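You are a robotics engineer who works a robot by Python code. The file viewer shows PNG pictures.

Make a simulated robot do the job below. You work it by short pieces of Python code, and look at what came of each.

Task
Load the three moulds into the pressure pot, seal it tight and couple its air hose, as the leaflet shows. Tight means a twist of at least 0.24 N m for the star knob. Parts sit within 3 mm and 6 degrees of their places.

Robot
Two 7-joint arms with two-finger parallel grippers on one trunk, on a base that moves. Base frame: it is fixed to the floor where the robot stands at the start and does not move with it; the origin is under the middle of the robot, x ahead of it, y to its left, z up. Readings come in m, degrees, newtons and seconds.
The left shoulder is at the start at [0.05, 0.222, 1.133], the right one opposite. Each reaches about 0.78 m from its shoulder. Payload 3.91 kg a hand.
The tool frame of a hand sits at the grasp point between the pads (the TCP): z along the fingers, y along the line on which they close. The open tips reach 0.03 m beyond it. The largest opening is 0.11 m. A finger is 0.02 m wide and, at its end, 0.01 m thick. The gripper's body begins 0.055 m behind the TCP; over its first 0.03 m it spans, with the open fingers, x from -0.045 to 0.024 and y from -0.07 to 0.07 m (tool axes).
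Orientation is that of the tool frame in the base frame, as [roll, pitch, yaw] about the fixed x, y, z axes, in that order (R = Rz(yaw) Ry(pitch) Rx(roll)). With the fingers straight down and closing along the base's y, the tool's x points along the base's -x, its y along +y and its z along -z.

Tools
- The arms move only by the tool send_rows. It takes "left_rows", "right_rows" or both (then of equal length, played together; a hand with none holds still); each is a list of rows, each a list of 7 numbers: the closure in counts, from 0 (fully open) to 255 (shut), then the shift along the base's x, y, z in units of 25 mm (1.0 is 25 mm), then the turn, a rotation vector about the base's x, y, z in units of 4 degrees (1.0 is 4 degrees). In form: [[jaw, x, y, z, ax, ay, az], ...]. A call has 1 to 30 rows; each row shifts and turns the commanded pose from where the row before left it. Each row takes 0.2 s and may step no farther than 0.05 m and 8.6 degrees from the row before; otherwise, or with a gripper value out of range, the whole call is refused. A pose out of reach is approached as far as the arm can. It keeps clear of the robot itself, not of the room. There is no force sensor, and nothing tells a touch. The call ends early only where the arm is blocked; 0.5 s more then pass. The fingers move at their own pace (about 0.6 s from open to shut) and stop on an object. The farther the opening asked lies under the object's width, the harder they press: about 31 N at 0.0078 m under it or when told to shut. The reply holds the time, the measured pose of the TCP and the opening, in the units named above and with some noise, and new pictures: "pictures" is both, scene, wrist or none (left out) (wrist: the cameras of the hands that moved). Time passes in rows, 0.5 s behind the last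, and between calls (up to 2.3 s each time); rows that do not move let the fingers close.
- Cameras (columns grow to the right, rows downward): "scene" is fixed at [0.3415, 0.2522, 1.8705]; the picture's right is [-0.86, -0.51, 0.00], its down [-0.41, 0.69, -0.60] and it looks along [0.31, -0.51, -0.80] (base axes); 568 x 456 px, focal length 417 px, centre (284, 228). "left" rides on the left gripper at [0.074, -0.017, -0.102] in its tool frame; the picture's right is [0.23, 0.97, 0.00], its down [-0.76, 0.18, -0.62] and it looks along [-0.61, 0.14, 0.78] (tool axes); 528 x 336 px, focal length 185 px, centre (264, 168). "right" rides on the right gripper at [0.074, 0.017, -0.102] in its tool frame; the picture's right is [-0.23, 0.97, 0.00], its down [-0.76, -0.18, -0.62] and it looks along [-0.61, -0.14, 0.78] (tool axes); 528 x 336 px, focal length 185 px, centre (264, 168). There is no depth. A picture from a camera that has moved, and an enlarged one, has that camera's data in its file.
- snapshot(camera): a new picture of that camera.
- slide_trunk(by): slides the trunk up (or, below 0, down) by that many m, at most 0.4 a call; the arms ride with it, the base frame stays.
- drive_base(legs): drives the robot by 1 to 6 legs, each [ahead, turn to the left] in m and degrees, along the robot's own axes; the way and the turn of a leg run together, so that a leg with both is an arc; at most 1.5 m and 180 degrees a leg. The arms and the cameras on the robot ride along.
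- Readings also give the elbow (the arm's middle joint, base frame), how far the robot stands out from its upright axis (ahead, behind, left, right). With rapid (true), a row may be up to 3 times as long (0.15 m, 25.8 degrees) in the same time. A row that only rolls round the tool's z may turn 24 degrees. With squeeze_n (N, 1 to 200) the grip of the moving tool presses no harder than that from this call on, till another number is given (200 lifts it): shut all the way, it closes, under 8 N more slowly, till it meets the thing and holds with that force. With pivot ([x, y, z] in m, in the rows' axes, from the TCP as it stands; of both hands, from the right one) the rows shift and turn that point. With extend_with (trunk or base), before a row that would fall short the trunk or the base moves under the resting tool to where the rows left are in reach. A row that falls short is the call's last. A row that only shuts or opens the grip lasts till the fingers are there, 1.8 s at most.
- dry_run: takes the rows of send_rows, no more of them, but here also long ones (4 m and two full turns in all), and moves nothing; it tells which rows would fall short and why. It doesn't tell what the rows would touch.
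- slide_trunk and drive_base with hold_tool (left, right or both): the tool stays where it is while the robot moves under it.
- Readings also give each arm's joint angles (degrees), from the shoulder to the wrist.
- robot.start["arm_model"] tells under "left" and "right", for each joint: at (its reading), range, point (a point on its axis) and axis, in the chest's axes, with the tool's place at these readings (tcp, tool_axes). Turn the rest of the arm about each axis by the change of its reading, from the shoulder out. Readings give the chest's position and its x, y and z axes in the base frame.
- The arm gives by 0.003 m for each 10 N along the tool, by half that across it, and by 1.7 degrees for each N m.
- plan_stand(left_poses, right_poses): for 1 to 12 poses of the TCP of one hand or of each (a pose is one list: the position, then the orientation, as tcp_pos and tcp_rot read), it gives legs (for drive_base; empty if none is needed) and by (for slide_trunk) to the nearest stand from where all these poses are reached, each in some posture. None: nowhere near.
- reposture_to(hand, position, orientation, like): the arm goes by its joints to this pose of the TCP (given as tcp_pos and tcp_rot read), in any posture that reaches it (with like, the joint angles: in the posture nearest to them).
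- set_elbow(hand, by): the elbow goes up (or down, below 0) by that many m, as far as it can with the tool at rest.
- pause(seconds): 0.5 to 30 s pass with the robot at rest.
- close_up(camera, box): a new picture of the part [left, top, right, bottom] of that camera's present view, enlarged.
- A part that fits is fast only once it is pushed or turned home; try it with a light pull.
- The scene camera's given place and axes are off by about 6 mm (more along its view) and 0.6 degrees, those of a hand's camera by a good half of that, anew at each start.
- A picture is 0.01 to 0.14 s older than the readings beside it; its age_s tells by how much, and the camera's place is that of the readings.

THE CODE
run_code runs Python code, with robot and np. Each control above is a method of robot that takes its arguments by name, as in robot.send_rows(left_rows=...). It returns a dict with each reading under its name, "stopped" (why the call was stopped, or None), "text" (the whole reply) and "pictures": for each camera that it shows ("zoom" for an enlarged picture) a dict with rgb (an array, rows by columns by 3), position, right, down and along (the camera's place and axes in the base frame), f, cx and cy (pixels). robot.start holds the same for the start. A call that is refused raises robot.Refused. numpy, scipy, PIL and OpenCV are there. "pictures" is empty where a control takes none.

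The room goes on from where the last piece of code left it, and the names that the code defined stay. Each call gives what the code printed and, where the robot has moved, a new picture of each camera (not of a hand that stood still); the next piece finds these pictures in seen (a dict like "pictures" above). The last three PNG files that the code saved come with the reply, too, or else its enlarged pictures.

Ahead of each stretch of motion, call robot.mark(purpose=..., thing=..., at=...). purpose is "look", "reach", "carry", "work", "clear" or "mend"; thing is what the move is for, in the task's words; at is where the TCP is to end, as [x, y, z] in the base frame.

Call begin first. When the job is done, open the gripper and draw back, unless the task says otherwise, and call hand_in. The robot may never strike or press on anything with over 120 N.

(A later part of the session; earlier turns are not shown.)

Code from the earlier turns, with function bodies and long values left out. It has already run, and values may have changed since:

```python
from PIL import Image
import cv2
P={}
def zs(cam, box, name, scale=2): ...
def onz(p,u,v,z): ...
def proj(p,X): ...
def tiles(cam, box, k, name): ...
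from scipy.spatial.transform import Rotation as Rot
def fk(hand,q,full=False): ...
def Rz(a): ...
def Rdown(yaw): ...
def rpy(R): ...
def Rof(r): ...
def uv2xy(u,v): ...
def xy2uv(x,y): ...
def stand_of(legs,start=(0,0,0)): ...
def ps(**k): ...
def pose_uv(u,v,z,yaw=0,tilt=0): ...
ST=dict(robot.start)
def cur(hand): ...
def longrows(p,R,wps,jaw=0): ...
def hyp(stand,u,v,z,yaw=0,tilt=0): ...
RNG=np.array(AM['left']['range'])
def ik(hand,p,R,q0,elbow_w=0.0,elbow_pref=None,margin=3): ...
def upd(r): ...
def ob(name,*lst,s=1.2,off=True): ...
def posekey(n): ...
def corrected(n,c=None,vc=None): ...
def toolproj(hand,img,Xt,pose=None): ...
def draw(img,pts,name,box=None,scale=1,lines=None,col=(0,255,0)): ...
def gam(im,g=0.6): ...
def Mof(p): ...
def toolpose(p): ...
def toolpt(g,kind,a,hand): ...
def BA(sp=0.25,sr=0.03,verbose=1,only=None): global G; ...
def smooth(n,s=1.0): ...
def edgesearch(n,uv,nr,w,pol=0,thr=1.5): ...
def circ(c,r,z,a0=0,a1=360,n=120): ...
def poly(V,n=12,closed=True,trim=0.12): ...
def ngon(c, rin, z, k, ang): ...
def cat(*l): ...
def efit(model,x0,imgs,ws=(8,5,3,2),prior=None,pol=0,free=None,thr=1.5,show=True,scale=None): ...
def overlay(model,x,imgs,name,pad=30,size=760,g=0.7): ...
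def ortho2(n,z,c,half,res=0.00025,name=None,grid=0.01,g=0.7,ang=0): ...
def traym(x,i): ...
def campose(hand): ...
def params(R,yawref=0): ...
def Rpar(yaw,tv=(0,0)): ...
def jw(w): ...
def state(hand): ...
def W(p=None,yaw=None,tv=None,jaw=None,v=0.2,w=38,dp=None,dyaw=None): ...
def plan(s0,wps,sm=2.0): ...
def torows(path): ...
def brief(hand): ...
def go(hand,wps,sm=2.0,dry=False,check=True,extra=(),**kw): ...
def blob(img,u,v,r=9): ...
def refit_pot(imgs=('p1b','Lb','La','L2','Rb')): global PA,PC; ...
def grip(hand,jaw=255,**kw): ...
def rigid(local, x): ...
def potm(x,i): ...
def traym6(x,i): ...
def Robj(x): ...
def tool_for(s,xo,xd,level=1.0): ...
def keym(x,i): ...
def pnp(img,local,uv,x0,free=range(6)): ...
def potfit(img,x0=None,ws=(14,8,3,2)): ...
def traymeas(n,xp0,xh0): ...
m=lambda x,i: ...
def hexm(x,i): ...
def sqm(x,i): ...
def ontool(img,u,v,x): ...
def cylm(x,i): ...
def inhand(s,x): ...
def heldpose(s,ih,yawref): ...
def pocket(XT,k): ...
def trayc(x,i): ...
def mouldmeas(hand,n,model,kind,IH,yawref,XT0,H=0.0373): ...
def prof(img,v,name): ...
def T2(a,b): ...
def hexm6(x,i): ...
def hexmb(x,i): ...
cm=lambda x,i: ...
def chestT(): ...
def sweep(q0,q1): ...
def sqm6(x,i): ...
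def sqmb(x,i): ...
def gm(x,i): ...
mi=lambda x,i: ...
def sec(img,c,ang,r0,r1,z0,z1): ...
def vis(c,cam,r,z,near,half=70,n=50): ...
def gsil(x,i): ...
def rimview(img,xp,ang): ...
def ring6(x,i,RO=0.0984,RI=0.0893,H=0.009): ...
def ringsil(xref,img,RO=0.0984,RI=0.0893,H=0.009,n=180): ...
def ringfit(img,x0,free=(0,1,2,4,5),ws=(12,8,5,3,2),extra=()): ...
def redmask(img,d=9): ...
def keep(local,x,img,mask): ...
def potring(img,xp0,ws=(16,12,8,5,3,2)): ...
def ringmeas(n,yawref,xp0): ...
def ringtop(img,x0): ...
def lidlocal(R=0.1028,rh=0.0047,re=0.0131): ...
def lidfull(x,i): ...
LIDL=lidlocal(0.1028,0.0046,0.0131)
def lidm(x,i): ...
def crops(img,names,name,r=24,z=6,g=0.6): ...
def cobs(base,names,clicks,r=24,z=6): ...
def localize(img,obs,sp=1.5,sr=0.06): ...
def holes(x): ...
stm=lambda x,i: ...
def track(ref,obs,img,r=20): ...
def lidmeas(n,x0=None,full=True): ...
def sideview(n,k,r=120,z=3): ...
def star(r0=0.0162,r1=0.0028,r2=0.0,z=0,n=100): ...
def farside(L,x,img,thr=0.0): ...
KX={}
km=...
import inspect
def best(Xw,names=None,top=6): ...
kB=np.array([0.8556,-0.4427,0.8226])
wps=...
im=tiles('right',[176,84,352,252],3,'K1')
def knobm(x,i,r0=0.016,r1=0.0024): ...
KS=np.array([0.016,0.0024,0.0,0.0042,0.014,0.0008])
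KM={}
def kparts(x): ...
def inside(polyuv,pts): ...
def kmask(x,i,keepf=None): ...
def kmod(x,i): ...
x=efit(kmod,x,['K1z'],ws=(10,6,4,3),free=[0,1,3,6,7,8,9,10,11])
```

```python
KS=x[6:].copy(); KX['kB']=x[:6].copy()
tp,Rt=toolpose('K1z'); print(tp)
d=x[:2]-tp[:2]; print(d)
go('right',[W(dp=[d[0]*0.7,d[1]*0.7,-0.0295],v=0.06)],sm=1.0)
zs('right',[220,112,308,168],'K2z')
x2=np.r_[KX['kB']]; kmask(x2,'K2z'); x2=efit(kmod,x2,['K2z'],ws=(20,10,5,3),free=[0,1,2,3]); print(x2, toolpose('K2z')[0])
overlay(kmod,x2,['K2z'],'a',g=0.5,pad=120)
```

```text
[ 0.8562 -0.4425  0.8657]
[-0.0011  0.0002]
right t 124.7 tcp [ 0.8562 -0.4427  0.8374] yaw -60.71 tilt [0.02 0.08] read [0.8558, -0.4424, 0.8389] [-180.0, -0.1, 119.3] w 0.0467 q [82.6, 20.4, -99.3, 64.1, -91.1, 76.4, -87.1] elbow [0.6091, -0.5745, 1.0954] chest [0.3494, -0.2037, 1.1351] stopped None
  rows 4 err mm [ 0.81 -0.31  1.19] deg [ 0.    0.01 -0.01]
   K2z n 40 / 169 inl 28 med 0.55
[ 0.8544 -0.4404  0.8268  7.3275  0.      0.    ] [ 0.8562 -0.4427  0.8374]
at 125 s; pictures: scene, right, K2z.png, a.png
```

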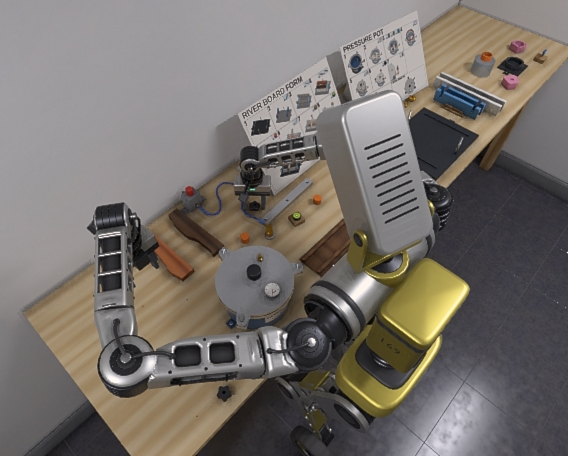

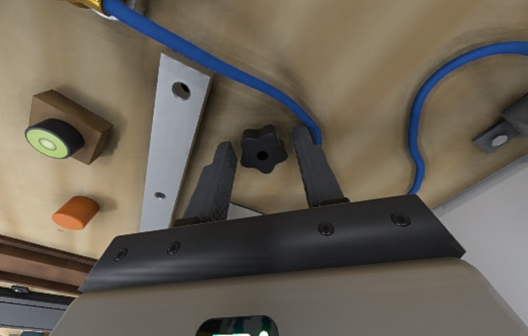

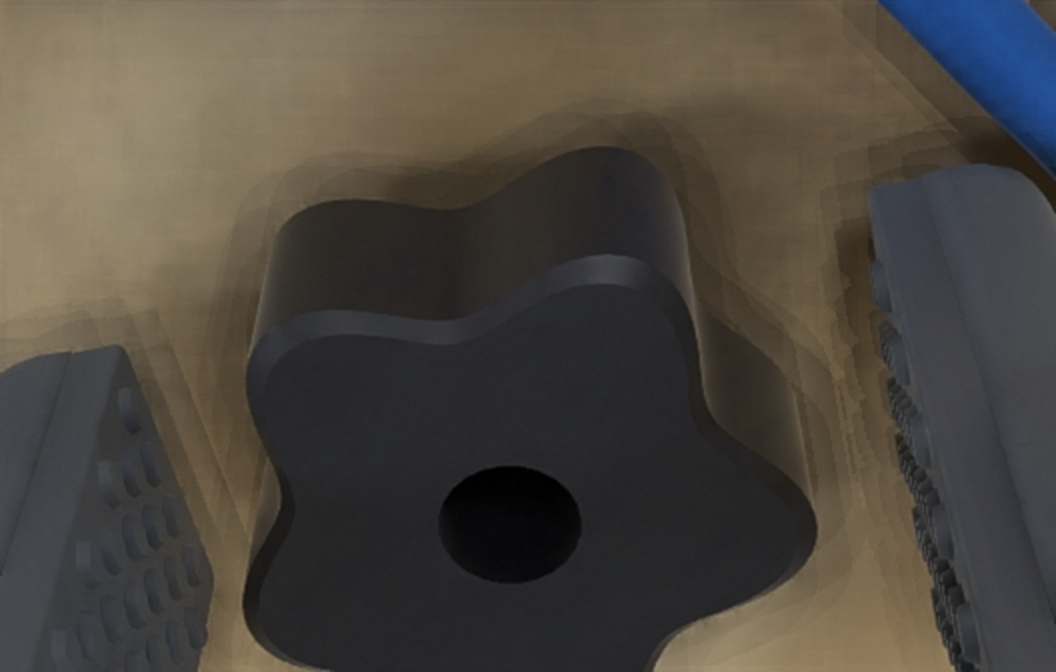

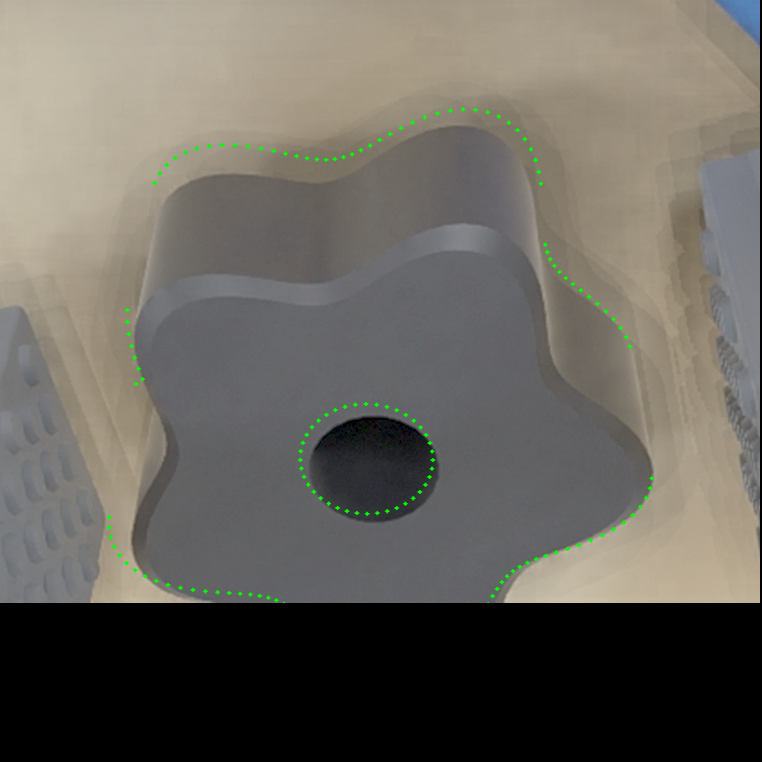

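```python
def kfit(img,x0,free=(0,1,2,3),keepf=None,ws=(14,8,5,3),search=40,show=True,prior=None):
    x=np.array(x0,float); c=corrected(img)
    # coarse: shift that best puts the model on edges
    g=cv2.GaussianBlur(cv2.cvtColor(gam(P[img]['rgb'],0.5),cv2.COLOR_RGB2GRAY).astype(np.float32),(0,0),2.5)
    gx=cv2.Sobel(g,cv2.CV_32F,1,0); gy=cv2.Sobel(g,cv2.CV_32F,0,1)
    kmask(x,img,keepf); X,T=kmod(x,img); uv=proj(c,X); t=proj(c,X+T*1e-4)-uv; t/=np.linalg.norm(t,axis=1)[:,None]; nr=np.stack([-t[:,1],t[:,0]],1)
    best=(-1,0,0); H,Wd=g.shape
    for a in range(-search,search+1,2):
        for b in range(-search,search+1,2):
            u=np.clip((uv[:,0]+a).astype(int),0,Wd-1); v=np.clip((uv[:,1]+b).astype(int),0,H-1)
            s=np.minimum(abs(gx[v,u]*nr[:,0]+gy[v,u]*nr[:,1]),25).sum()
            if s>best[0]: best=(s,a,b)
    z=(x[:3]-c['position'])@c['along']
    u0=proj(c,x[:3]); x[:3]=onz(c,u0[0]+best[1],u0[1]+best[2],x[2])
    for k in range(2):
        kmask(x,img,keepf); x=efit(kmod,x,[img],ws=ws if k==0 else ws[-2:],free=list(free),show=show and k==1,prior=prior)
    return x
zs('right',[220,122,308,178],'K2z')
x2=kfit('K2z',KX['kB']); print(x2, toolpose('K2z')[0])
overlay(kmod,x2,['K2z'],'a',g=0.5,pad=120)
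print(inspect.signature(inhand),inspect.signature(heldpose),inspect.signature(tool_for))
print(inhand(state('right'),x2))
```

```text
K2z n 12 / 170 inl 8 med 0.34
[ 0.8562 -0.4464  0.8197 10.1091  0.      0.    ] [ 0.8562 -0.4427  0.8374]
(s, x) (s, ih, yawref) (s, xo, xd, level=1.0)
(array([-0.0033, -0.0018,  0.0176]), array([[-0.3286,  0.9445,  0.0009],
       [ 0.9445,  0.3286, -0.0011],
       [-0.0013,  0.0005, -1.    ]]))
at 125 s; pictures: K2z.png, a.png
```

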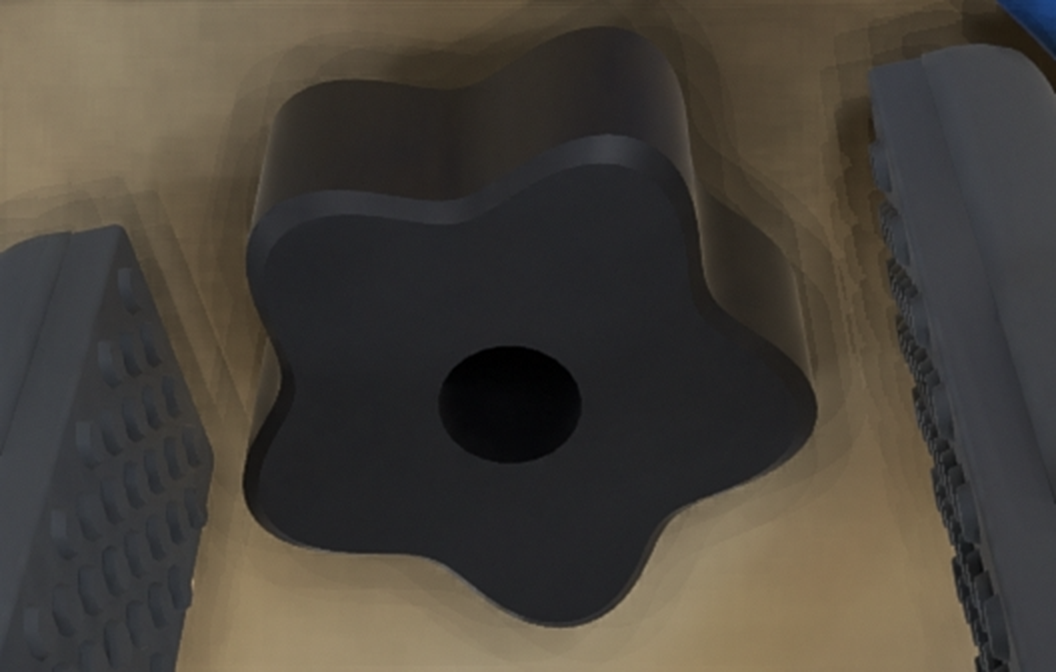

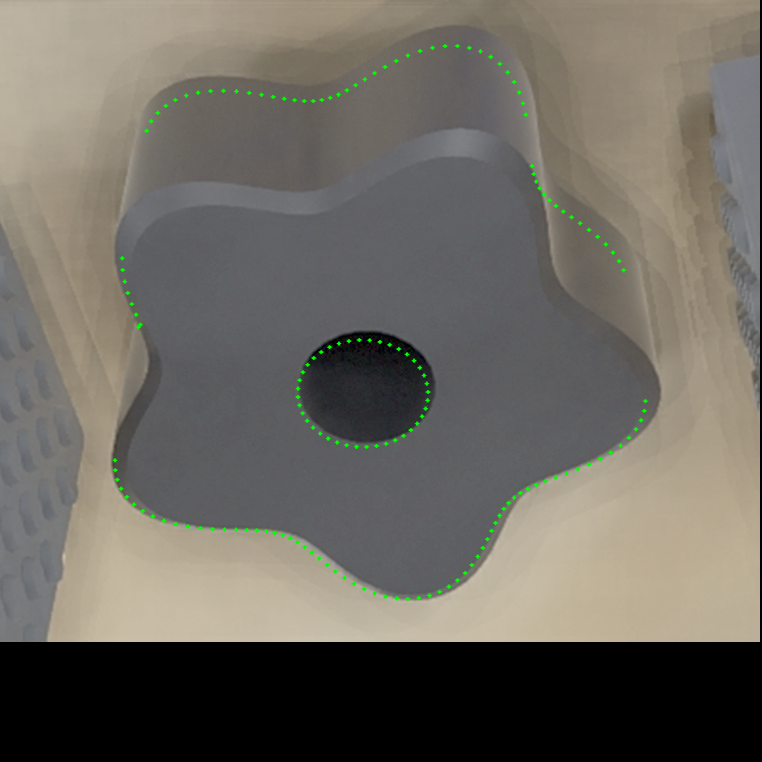

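```python
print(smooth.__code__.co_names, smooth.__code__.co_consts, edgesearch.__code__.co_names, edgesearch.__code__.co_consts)
def kfit(img,x0,free=(0,1,2,3),keepf=None,ws=(14,8,5,3),search=40,show=True,prior=None,thr=0.5):
    x=np.array(x0,float); c=corrected(img)
    g=cv2.GaussianBlur(cv2.cvtColor(gam(P[img]['rgb'],0.5),cv2.COLOR_RGB2GRAY).astype(np.float32),(0,0),2.5)
    gx=cv2.Sobel(g,cv2.CV_32F,1,0); gy=cv2.Sobel(g,cv2.CV_32F,0,1)
    kmask(x,img,keepf); X,T=kmod(x,img); uv=proj(c,X); t=proj(c,X+T*1e-4)-uv; t/=np.linalg.norm(t,axis=1)[:,None]; nr=np.stack([-t[:,1],t[:,0]],1)
    best=(-1,0,0); H,Wd=g.shape
    for a in range(-search,search+1,2):
        for b in range(-search,search+1,2):
            u=np.clip((uv[:,0]+a).astype(int),0,Wd-1); v=np.clip((uv[:,1]+b).astype(int),0,H-1)
            s=np.minimum(abs(gx[v,u]*nr[:,0]+gy[v,u]*nr[:,1]),25).sum()
            if s>best[0]: best=(s,a,b)
    u0=proj(c,x[:3]); x[:3]=onz(c,u0[0]+best[1],u0[1]+best[2],x[2])
    for k in range(2):
        kmask(x,img,keepf); x=efit(kmod,x,[img],ws=ws if k==0 else ws[-2:],free=list(free),show=show and k==1,prior=prior,thr=thr)
    return x
zs('right',[220,122,308,178],'K2y')
x2=kfit('K2y',KX['kB']); print(x2, toolpose('K2y')[0])
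overlay(kmod,x2,['K2y'],'a',g=0.5,pad=120)
print(inhand(state('right'),x2))
```

```text
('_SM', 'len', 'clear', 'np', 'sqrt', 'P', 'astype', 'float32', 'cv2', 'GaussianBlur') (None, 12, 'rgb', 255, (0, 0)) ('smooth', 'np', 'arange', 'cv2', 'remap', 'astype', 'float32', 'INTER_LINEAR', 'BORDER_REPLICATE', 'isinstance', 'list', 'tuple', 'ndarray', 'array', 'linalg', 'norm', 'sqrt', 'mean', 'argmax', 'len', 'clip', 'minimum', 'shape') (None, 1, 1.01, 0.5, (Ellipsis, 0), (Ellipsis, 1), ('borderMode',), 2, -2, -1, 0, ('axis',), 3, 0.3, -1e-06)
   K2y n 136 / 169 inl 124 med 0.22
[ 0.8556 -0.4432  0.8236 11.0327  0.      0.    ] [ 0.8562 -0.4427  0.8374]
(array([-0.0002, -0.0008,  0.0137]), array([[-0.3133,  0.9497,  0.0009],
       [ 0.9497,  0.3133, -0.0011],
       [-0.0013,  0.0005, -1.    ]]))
at 125 s; pictures: K2y.png, a.png
```

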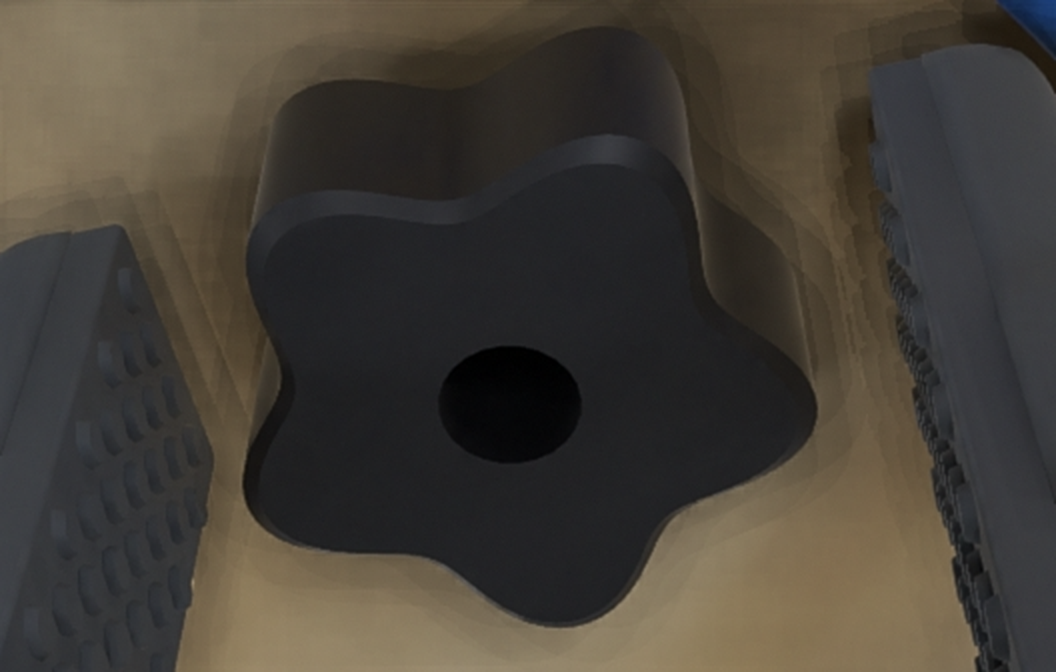

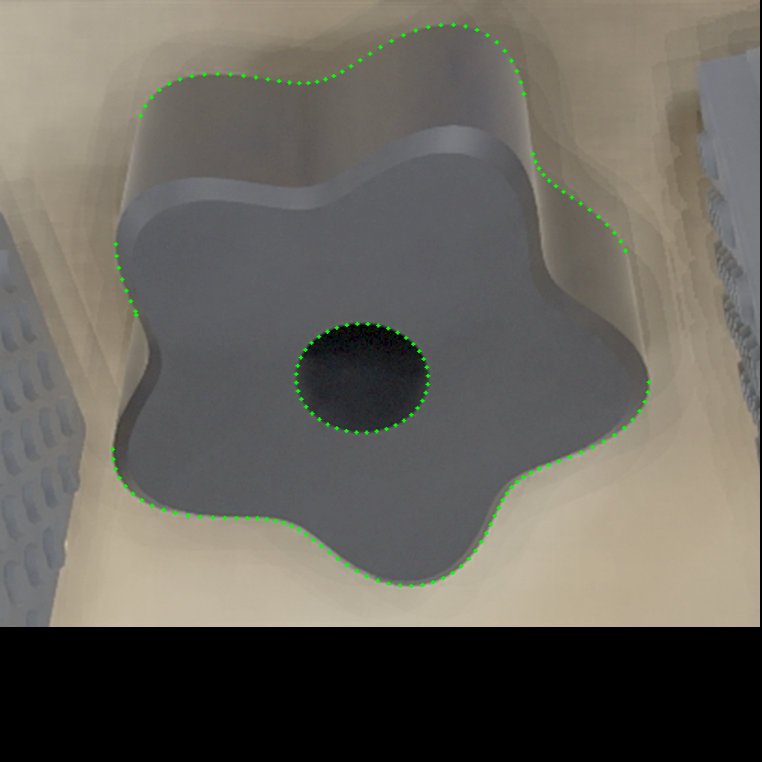

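```python
grip('right',255)
zs('right',[220,122,308,178],'K3')
x3=kfit('K3',x2); print(x3); print(inhand(state('right'),x3))
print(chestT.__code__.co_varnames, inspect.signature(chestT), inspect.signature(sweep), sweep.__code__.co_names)
print({k:ST[k] for k in ST if 'chest' in k})
print(RNG)
```

```text
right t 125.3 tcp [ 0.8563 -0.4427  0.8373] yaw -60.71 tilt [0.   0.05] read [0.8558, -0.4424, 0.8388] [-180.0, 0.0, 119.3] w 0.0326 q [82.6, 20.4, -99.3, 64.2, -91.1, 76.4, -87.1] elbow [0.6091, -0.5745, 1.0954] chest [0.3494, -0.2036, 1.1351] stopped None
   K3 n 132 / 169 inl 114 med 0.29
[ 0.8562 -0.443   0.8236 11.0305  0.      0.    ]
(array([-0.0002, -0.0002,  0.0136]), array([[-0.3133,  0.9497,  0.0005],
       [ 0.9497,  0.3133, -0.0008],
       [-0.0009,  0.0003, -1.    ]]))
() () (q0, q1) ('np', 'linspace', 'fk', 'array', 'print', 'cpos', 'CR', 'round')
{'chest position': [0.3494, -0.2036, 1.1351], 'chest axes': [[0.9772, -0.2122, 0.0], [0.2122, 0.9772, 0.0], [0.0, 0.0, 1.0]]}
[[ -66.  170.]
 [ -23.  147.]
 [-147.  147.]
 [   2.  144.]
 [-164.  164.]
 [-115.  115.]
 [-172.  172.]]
at 125 s; pictures: scene, right, K3.png
```

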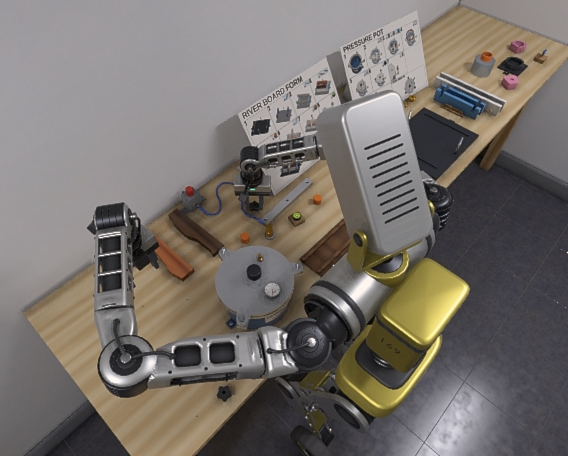

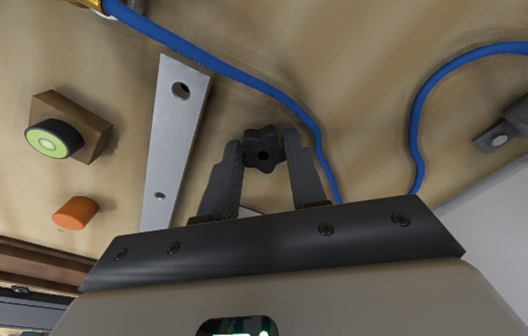

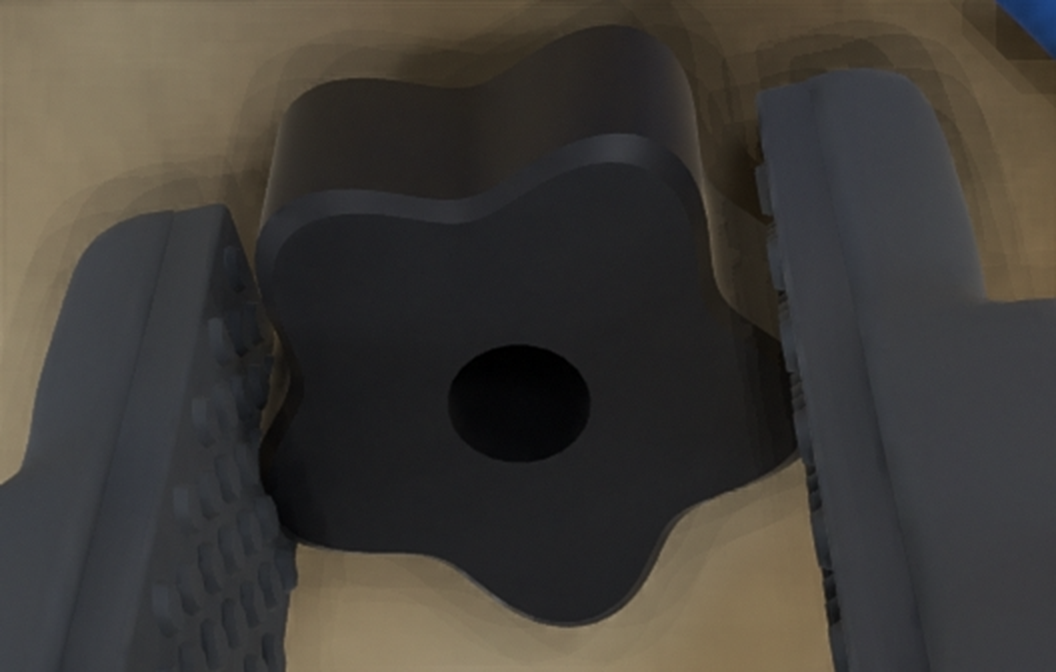

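```python
IHK={'right':inhand(state('right'),x3)}
def ikw(hand,p,yaw,tv=(0,0),q0=None,chest=None,elb=None):
    cp=np.array(ST['chest position']) if chest is None else np.array(chest); CRm=np.array(ST['chest axes']).T
    q0=np.array(ST[hand+'_joint angles'],float) if q0 is None else np.array(q0,float)
    q,e,er,el=ik(hand,CRm.T@(np.array(p)-cp),CRm.T@Rpar(yaw,tv),q0)
    return q.round(1),round(e*1000,1),round(er,1),(CRm@el+cp).round(3)
for y in (80,40,0,-90,-180,-240):
    print(y,ikw('right',[0.5896,-0.2546,0.98],y,q0=[96,-4,-92,120,-84,86,-84-y]))
sR=np.array([0.5896,-0.2546,0.945])
wps=[W(dp=[0,0,0.07],v=0.15),W([0.76,-0.37,1.0],0,(0,0)),W([0.62,-0.275,1.02],70,(0,0)),W([sR[0],sR[1],1.003],78,(0,0),v=0.1)]
go('right',wps,dry=True)
```

```text
80 (array([  98.8,   13.3,  -89. ,  126.6,  -81.3,   87.3, -159.1]), np.float64(0.0), np.float64(0.0), array([ 0.625, -0.541,  1.18 ]))
40 (array([  98.8,   13.3,  -89. ,  126.6,  -81.3,   87.3, -119. ]), np.float64(0.0), np.float64(0.0), array([ 0.625, -0.541,  1.18 ]))
0 (array([ 98.8,  13.3, -89. , 126.6, -81.3,  87.3, -79. ]), np.float64(0.0), np.float64(0.0), array([ 0.625, -0.541,  1.18 ]))
-90 (array([ 98.8,  13.3, -89. , 126.6, -81.3,  87.3,  11. ]), np.float64(0.0), np.float64(0.0), array([ 0.625, -0.541,  1.18 ]))
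-180 (array([ 98.8,  13.3, -89. , 126.6, -81.3,  87.3, 101. ]), np.float64(0.0), np.float64(0.0), array([ 0.625, -0.541,  1.18 ]))
-240 (array([ 98.8,  13.3, -89. , 126.6, -81.3,  87.3, 160.9]), np.float64(0.0), np.float64(0.0), array([ 0.625, -0.541,  1.18 ]))
DRY 24 every row is in reach
at 125 s; pictures: scene
```

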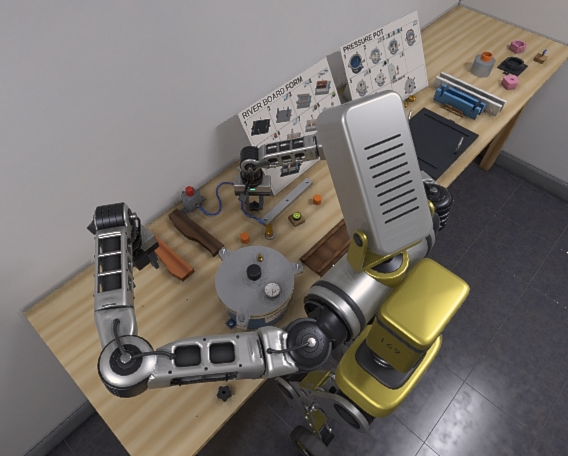

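```python
robot.mark(purpose='carry',thing='star knob',at=[sR[0],sR[1],0.975])
go('right',wps)
im=tiles('right',[198,84,330,196],4,'K4'); Image.fromarray(gam(im['rgb'],0.6)).save('a.png')
zs('right',[220,122,308,178],'K4z')
s=state('right'); print(s)
xh=heldpose(s,IHK['right'],0); print(xh)
x4=kfit('K4z',xh); print(x4, inhand(s,x4))
```

```text
right t 130.6 tcp [ 0.5876 -0.2556  1.0023] yaw 77.58 tilt [-0.07  0.31] read [0.5879, -0.2563, 1.0034] [179.7, 0.0, -102.2] w 0.0326 q [99.4, 13.5, -84.2, 125.7, -77.7, 91.0, -157.1] elbow [0.6225, -0.5433, 1.1829] chest [0.3488, -0.2033, 1.1333] stopped None
  rows 24 err mm [-1.98 -1.02 -0.66] deg [-0.42 -0.07  0.31]
[  0.5876  -0.2556   1.0023  77.5815  -0.0747   0.3069 255.    ]
[  0.5878  -0.2555   0.9887 149.3261  -0.0348   0.3442]
   K4z n 146 / 169 inl 136 med 0.26
[  0.5879  -0.2553   0.9885 149.3289  -0.0348   0.3442] (array([-0.0004, -0.0003,  0.0138]), array([[-0.3132,  0.9497,  0.0005],
       [ 0.9497,  0.3132, -0.0008],
       [-0.0009,  0.0003, -1.    ]]))
at 131 s; pictures: scene, right, a.png, K4z.png
```

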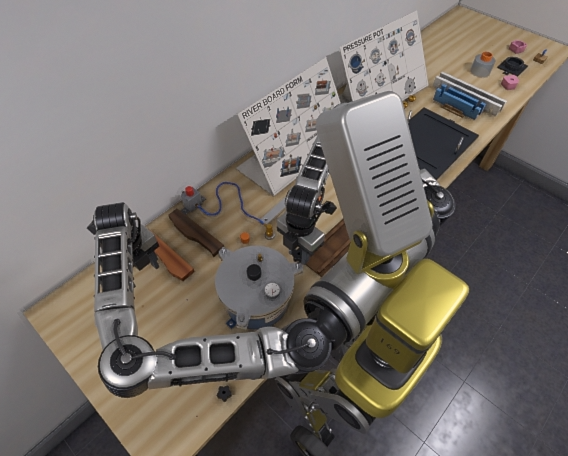

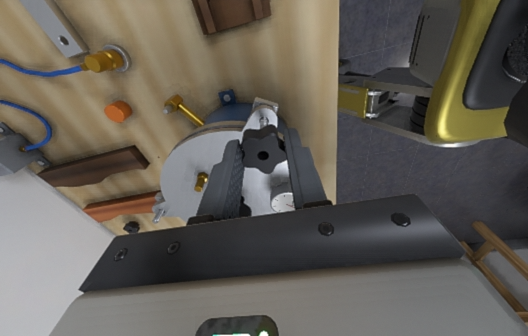

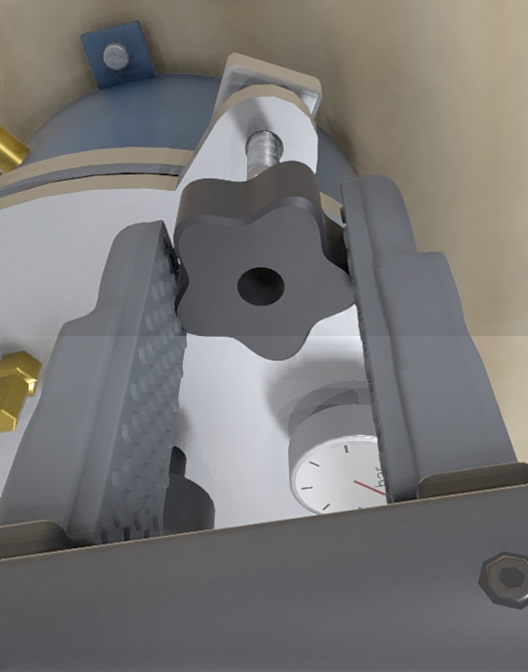

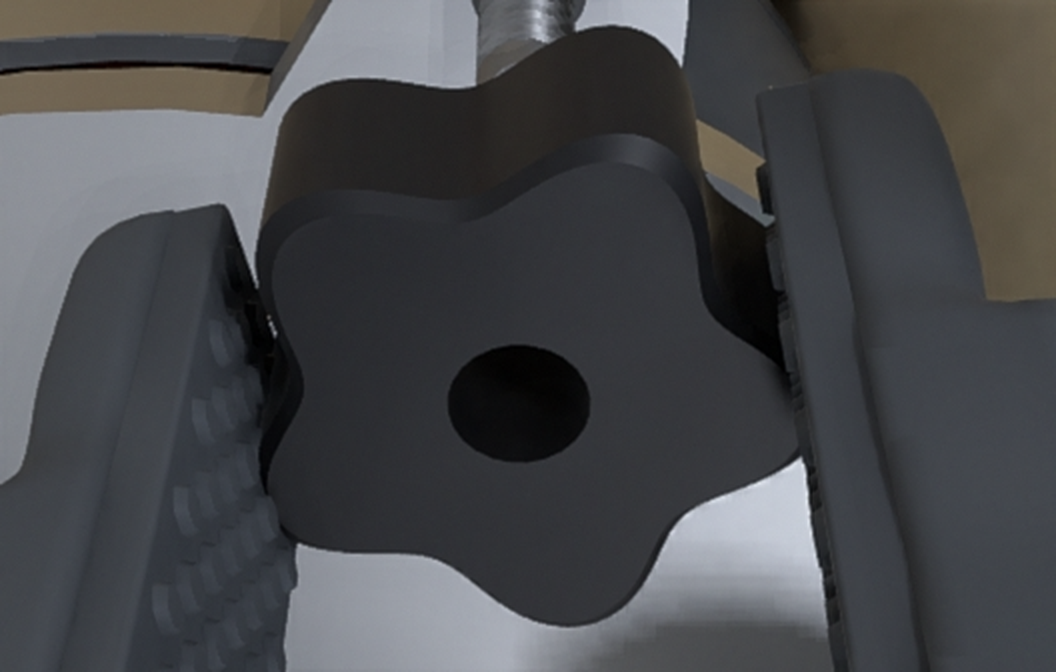

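```python
zs('right',[220,84,308,140],'K4s')
tiles('right',[132,84,396,252],4,'K4w')
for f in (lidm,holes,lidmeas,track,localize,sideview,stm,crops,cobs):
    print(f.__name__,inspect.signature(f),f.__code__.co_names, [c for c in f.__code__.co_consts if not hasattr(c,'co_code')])
u=proj(corrected('L120'),[[0.5896,-0.2546,0.945],[0.5896,-0.2546,0.99]])/2; print(u)
u=proj(corrected('sc120'),[[0.5896,-0.2546,0.945]])/4+[142,171]; print(u)
zs('scene',[u[0,0]-47,u[0,1]-45,u[0,0]+47,u[0,1]+31],'K4c')
```

```text
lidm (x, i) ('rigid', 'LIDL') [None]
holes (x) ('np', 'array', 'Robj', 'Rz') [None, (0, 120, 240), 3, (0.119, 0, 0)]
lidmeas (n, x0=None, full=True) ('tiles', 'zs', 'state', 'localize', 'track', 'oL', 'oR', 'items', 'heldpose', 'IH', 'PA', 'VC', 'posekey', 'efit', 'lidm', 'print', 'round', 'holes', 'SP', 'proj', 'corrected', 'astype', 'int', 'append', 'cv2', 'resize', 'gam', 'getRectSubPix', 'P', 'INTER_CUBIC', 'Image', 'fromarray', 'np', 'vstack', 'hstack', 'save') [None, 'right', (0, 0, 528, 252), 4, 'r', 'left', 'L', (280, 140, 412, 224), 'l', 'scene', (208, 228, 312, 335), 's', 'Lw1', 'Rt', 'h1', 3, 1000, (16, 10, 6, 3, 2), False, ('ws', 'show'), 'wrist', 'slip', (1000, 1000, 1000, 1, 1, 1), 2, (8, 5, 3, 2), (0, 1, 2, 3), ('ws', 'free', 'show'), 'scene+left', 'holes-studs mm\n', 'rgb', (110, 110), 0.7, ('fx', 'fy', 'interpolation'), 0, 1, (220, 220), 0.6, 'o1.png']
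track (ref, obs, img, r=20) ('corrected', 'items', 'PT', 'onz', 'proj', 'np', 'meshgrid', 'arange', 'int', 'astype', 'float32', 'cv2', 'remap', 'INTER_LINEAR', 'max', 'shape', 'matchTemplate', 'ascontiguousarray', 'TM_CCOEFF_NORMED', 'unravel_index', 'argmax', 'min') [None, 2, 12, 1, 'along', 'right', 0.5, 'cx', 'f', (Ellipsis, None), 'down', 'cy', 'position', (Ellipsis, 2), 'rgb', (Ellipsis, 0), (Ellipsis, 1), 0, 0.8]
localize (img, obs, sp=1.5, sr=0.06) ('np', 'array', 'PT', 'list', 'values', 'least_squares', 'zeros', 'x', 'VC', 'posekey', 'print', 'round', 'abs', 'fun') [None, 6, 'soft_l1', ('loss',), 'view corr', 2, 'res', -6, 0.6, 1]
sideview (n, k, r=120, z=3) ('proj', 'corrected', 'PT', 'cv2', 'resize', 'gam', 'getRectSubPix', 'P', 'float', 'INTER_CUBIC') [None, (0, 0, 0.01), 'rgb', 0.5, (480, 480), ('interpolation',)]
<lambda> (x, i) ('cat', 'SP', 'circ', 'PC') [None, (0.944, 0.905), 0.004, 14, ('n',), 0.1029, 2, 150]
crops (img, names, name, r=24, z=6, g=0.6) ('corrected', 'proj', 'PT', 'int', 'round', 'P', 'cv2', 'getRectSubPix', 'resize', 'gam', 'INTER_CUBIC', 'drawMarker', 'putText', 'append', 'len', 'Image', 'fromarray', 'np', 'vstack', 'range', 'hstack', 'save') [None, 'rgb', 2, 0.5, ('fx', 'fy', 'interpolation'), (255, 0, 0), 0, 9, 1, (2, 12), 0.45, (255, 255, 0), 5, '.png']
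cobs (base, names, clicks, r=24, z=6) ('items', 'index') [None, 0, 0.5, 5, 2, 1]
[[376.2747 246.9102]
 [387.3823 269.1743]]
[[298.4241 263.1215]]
at 131 s; pictures: K4s.png, K4c.png
```

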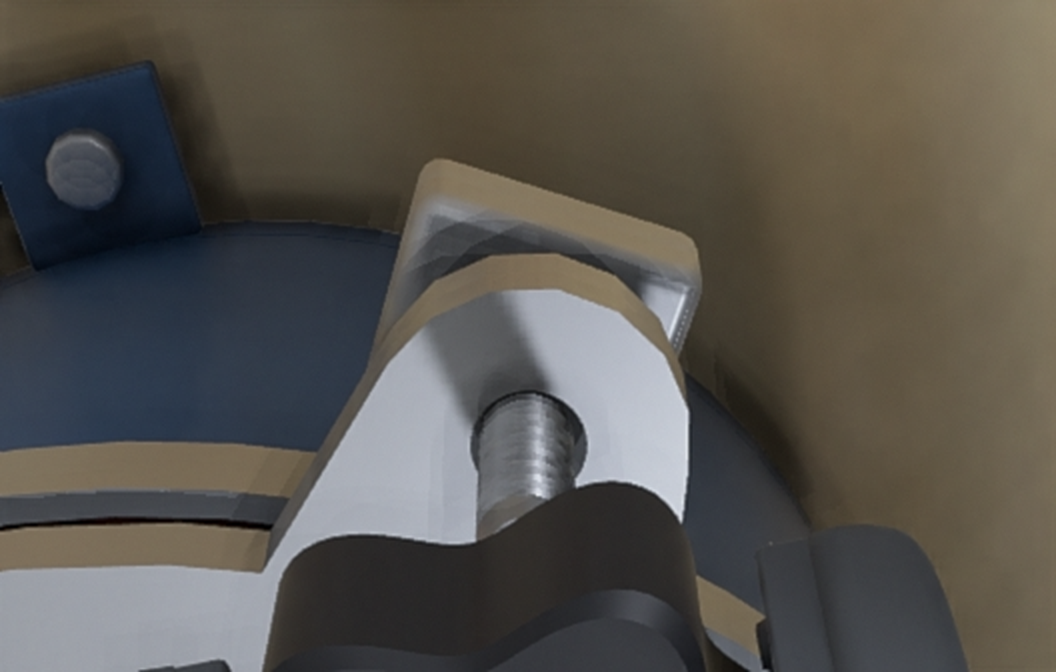

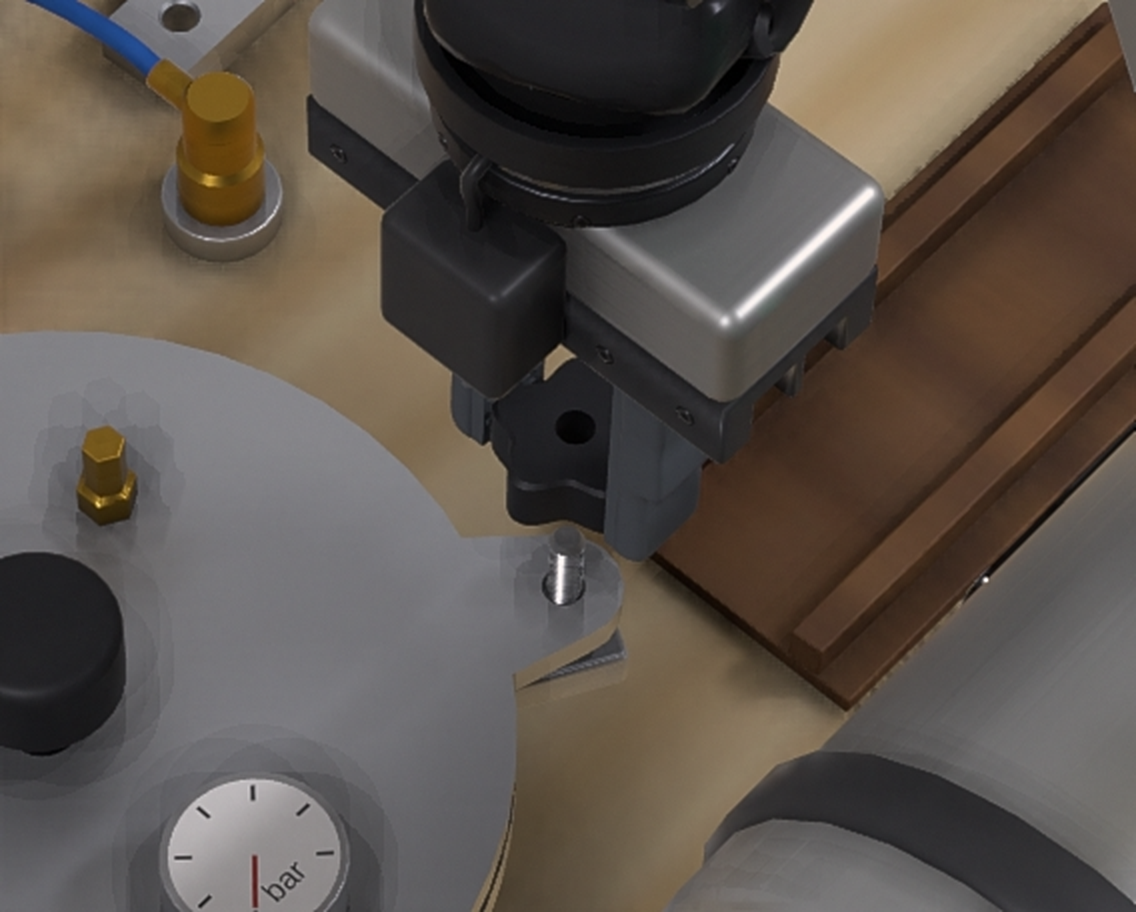

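```python
c=corrected('K4s')
print('hole on lid',onz(c,529,445,0.925),'r',np.linalg.norm(onz(c,472,445,0.925)-onz(c,586,445,0.925))/2)
print('stud mid at lid',onz(c,527.5,450,0.925),onz(c,526,500,0.935))
# lid outline fit in the wrist view
lid0=np.array([0.6701,-0.1669,0.925,-12.3,0,0])
print(LIDL[0].shape, LIDL[0][:3], LIDL[0][:,2].min(),LIDL[0][:,2].max())
def vis_tool(img):
    return None
xl=efit(lidm,lid0,['K4w'],ws=(8,5,3,2),free=[0,1,2,3],thr=1.0); print(xl, holes(xl))
overlay(lidm,xl,['K4w'],'a',size=1100)
cs=corrected('K4c')
A=onz(cs,574,427,0.9886); B=onz(cs,567,541,0.945); C=onz(cs,564,586,0.925); print(A,B,C,B-A)
```

```text
hole on lid [ 0.5879 -0.2535  0.925 ] r 0.004749386965644449
stud mid at lid [ 0.5882 -0.2532  0.925 ] [ 0.5883 -0.2535  0.935 ]
(282, 3) [[0.1009 0.0196 0.    ]
 [0.1002 0.0231 0.    ]
 [0.0993 0.0265 0.    ]] 0.0 0.0
   K4w n 113 / 282 inl 99 med 0.39
[  0.6682  -0.1657   0.9248 -12.5569   0.       0.    ] [[ 0.7844 -0.1915  0.9248]
 [ 0.6326 -0.0521  0.9248]
 [ 0.5878 -0.2533  0.9248]]
[ 0.5905 -0.2557  0.9886] [ 0.5897 -0.2543  0.945 ] [ 0.59   -0.2547  0.925 ] [-0.0007  0.0014 -0.0436]
at 131 s; pictures: a.png
```

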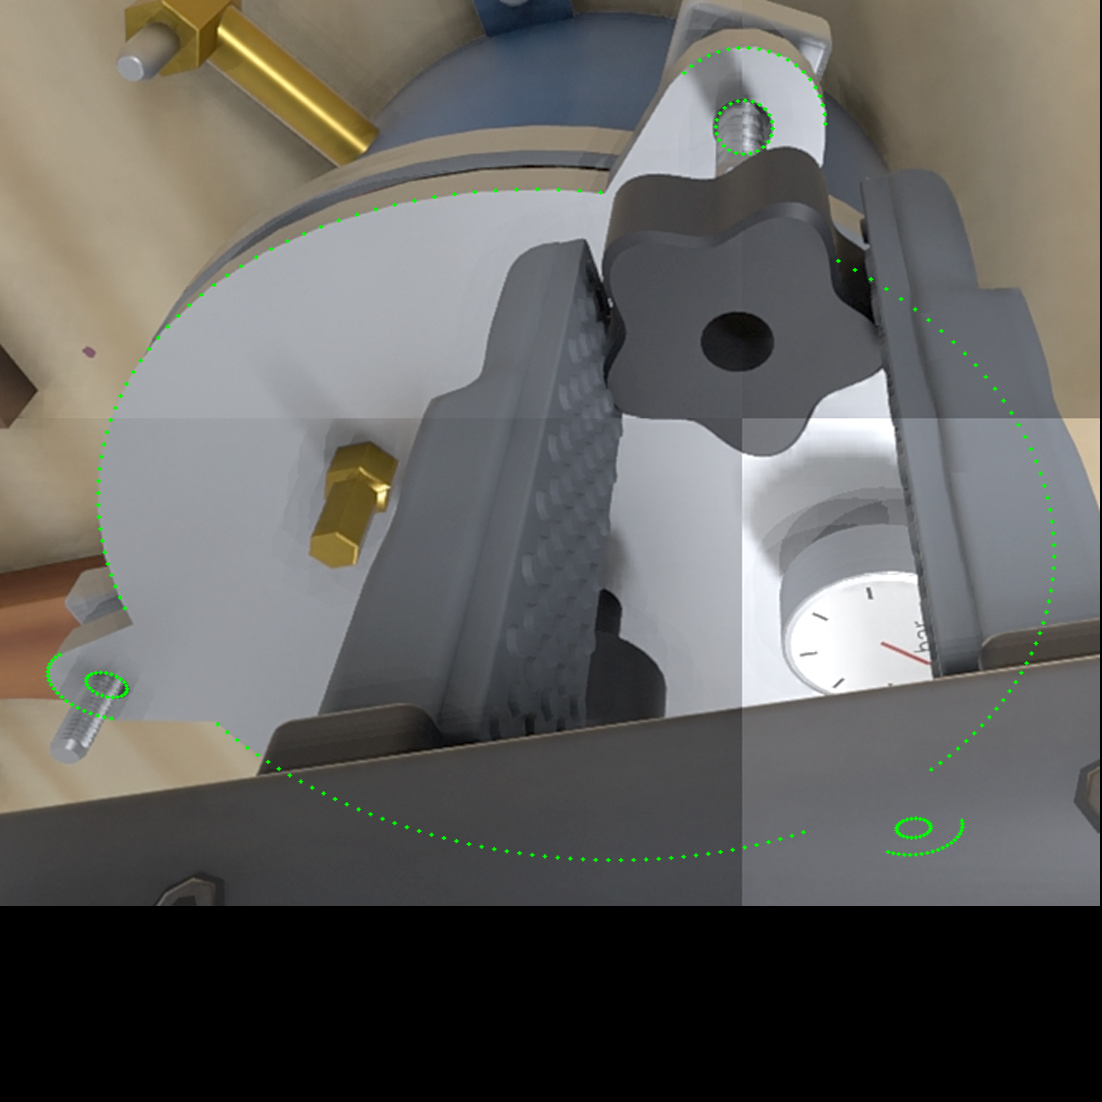

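```python
go('right',[W(dp=[-0.0002,0.0014,-0.018],tv=(0,0.05),v=0.04)],sm=1.0)
def studmeas(hand,n,xl0=None,box=(132,84,396,252),kbox=(220,122,308,178),sc=None,free=(0,1,2,3)):
    tiles(hand,list(box),4,n+'w'); zs(hand,list(kbox),n+'z')
    s=state(hand); xh=heldpose(s,IHK[hand],0)
    xk=kfit(n+'z',xh,free=free); ih=inhand(s,xk)
    xl=efit(lidm,lid0 if xl0 is None else xl0,[n+'w'],ws=(12,8,5,3,2),free=[0,1,2,3],thr=1.0)
    Rk=Rot.from_rotvec([xk[4],xk[5],0],degrees=True).as_matrix(); bot=xk[:3]-0.023*Rk[:,2]
    H=holes(xl); j=np.argmin(np.linalg.norm(H[:,:2]-bot[:2],axis=1))
    print('knob',xk.round(4),'inhand',(ih[0]*1000).round(2),'rel yaw %.1f'%((xk[3]-s[3])%72))
    print('lid',xl.round(4),'hole-knob bottom mm',((H[j]-bot)*1000).round(2))
    overlay(lambda x,i:cat(lidm(xl,i),kmod(xk,n+'z')),xl,[n+'w'],'o1',size=1000)
    return xk,xl
xk,xl=studmeas('right','K5',xl)
zs('scene',[u[0,0]-47,u[0,1]-45,u[0,0]+47,u[0,1]+31],'K5c')
```

```text
right t 131.6 tcp [ 0.5879 -0.2551  0.985 ] yaw 77.52 tilt [ 0.28 -0.17] read [0.589, -0.2539, 0.9863] [-179.8, 0.3, -102.5] w 0.0326 q [97.6, 13.3, -86.6, 126.6, -81.2, 89.4, -156.3] elbow [0.624, -0.543, 1.1752] chest [0.3488, -0.2033, 1.1333] stopped None
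  rows 4 err mm [ 0.53 -0.9   0.7 ] deg [-0.06  0.28 -0.22]
   K5z n 136 / 169 inl 129 med 0.24
   K5w n 109 / 282 inl 101 med 0.3
knob [  0.5883  -0.2548   0.9712 149.2674   0.3219  -0.136 ] inhand [-0.34 -0.25 13.83] rel yaw 71.7
lid [  0.6685  -0.1666   0.9258 -12.3379   0.       0.    ] hole-knob bottom mm [  0.01   0.11 -22.43]
at 132 s; pictures: scene, right, K5z.png, o1.png, K5c.png
```

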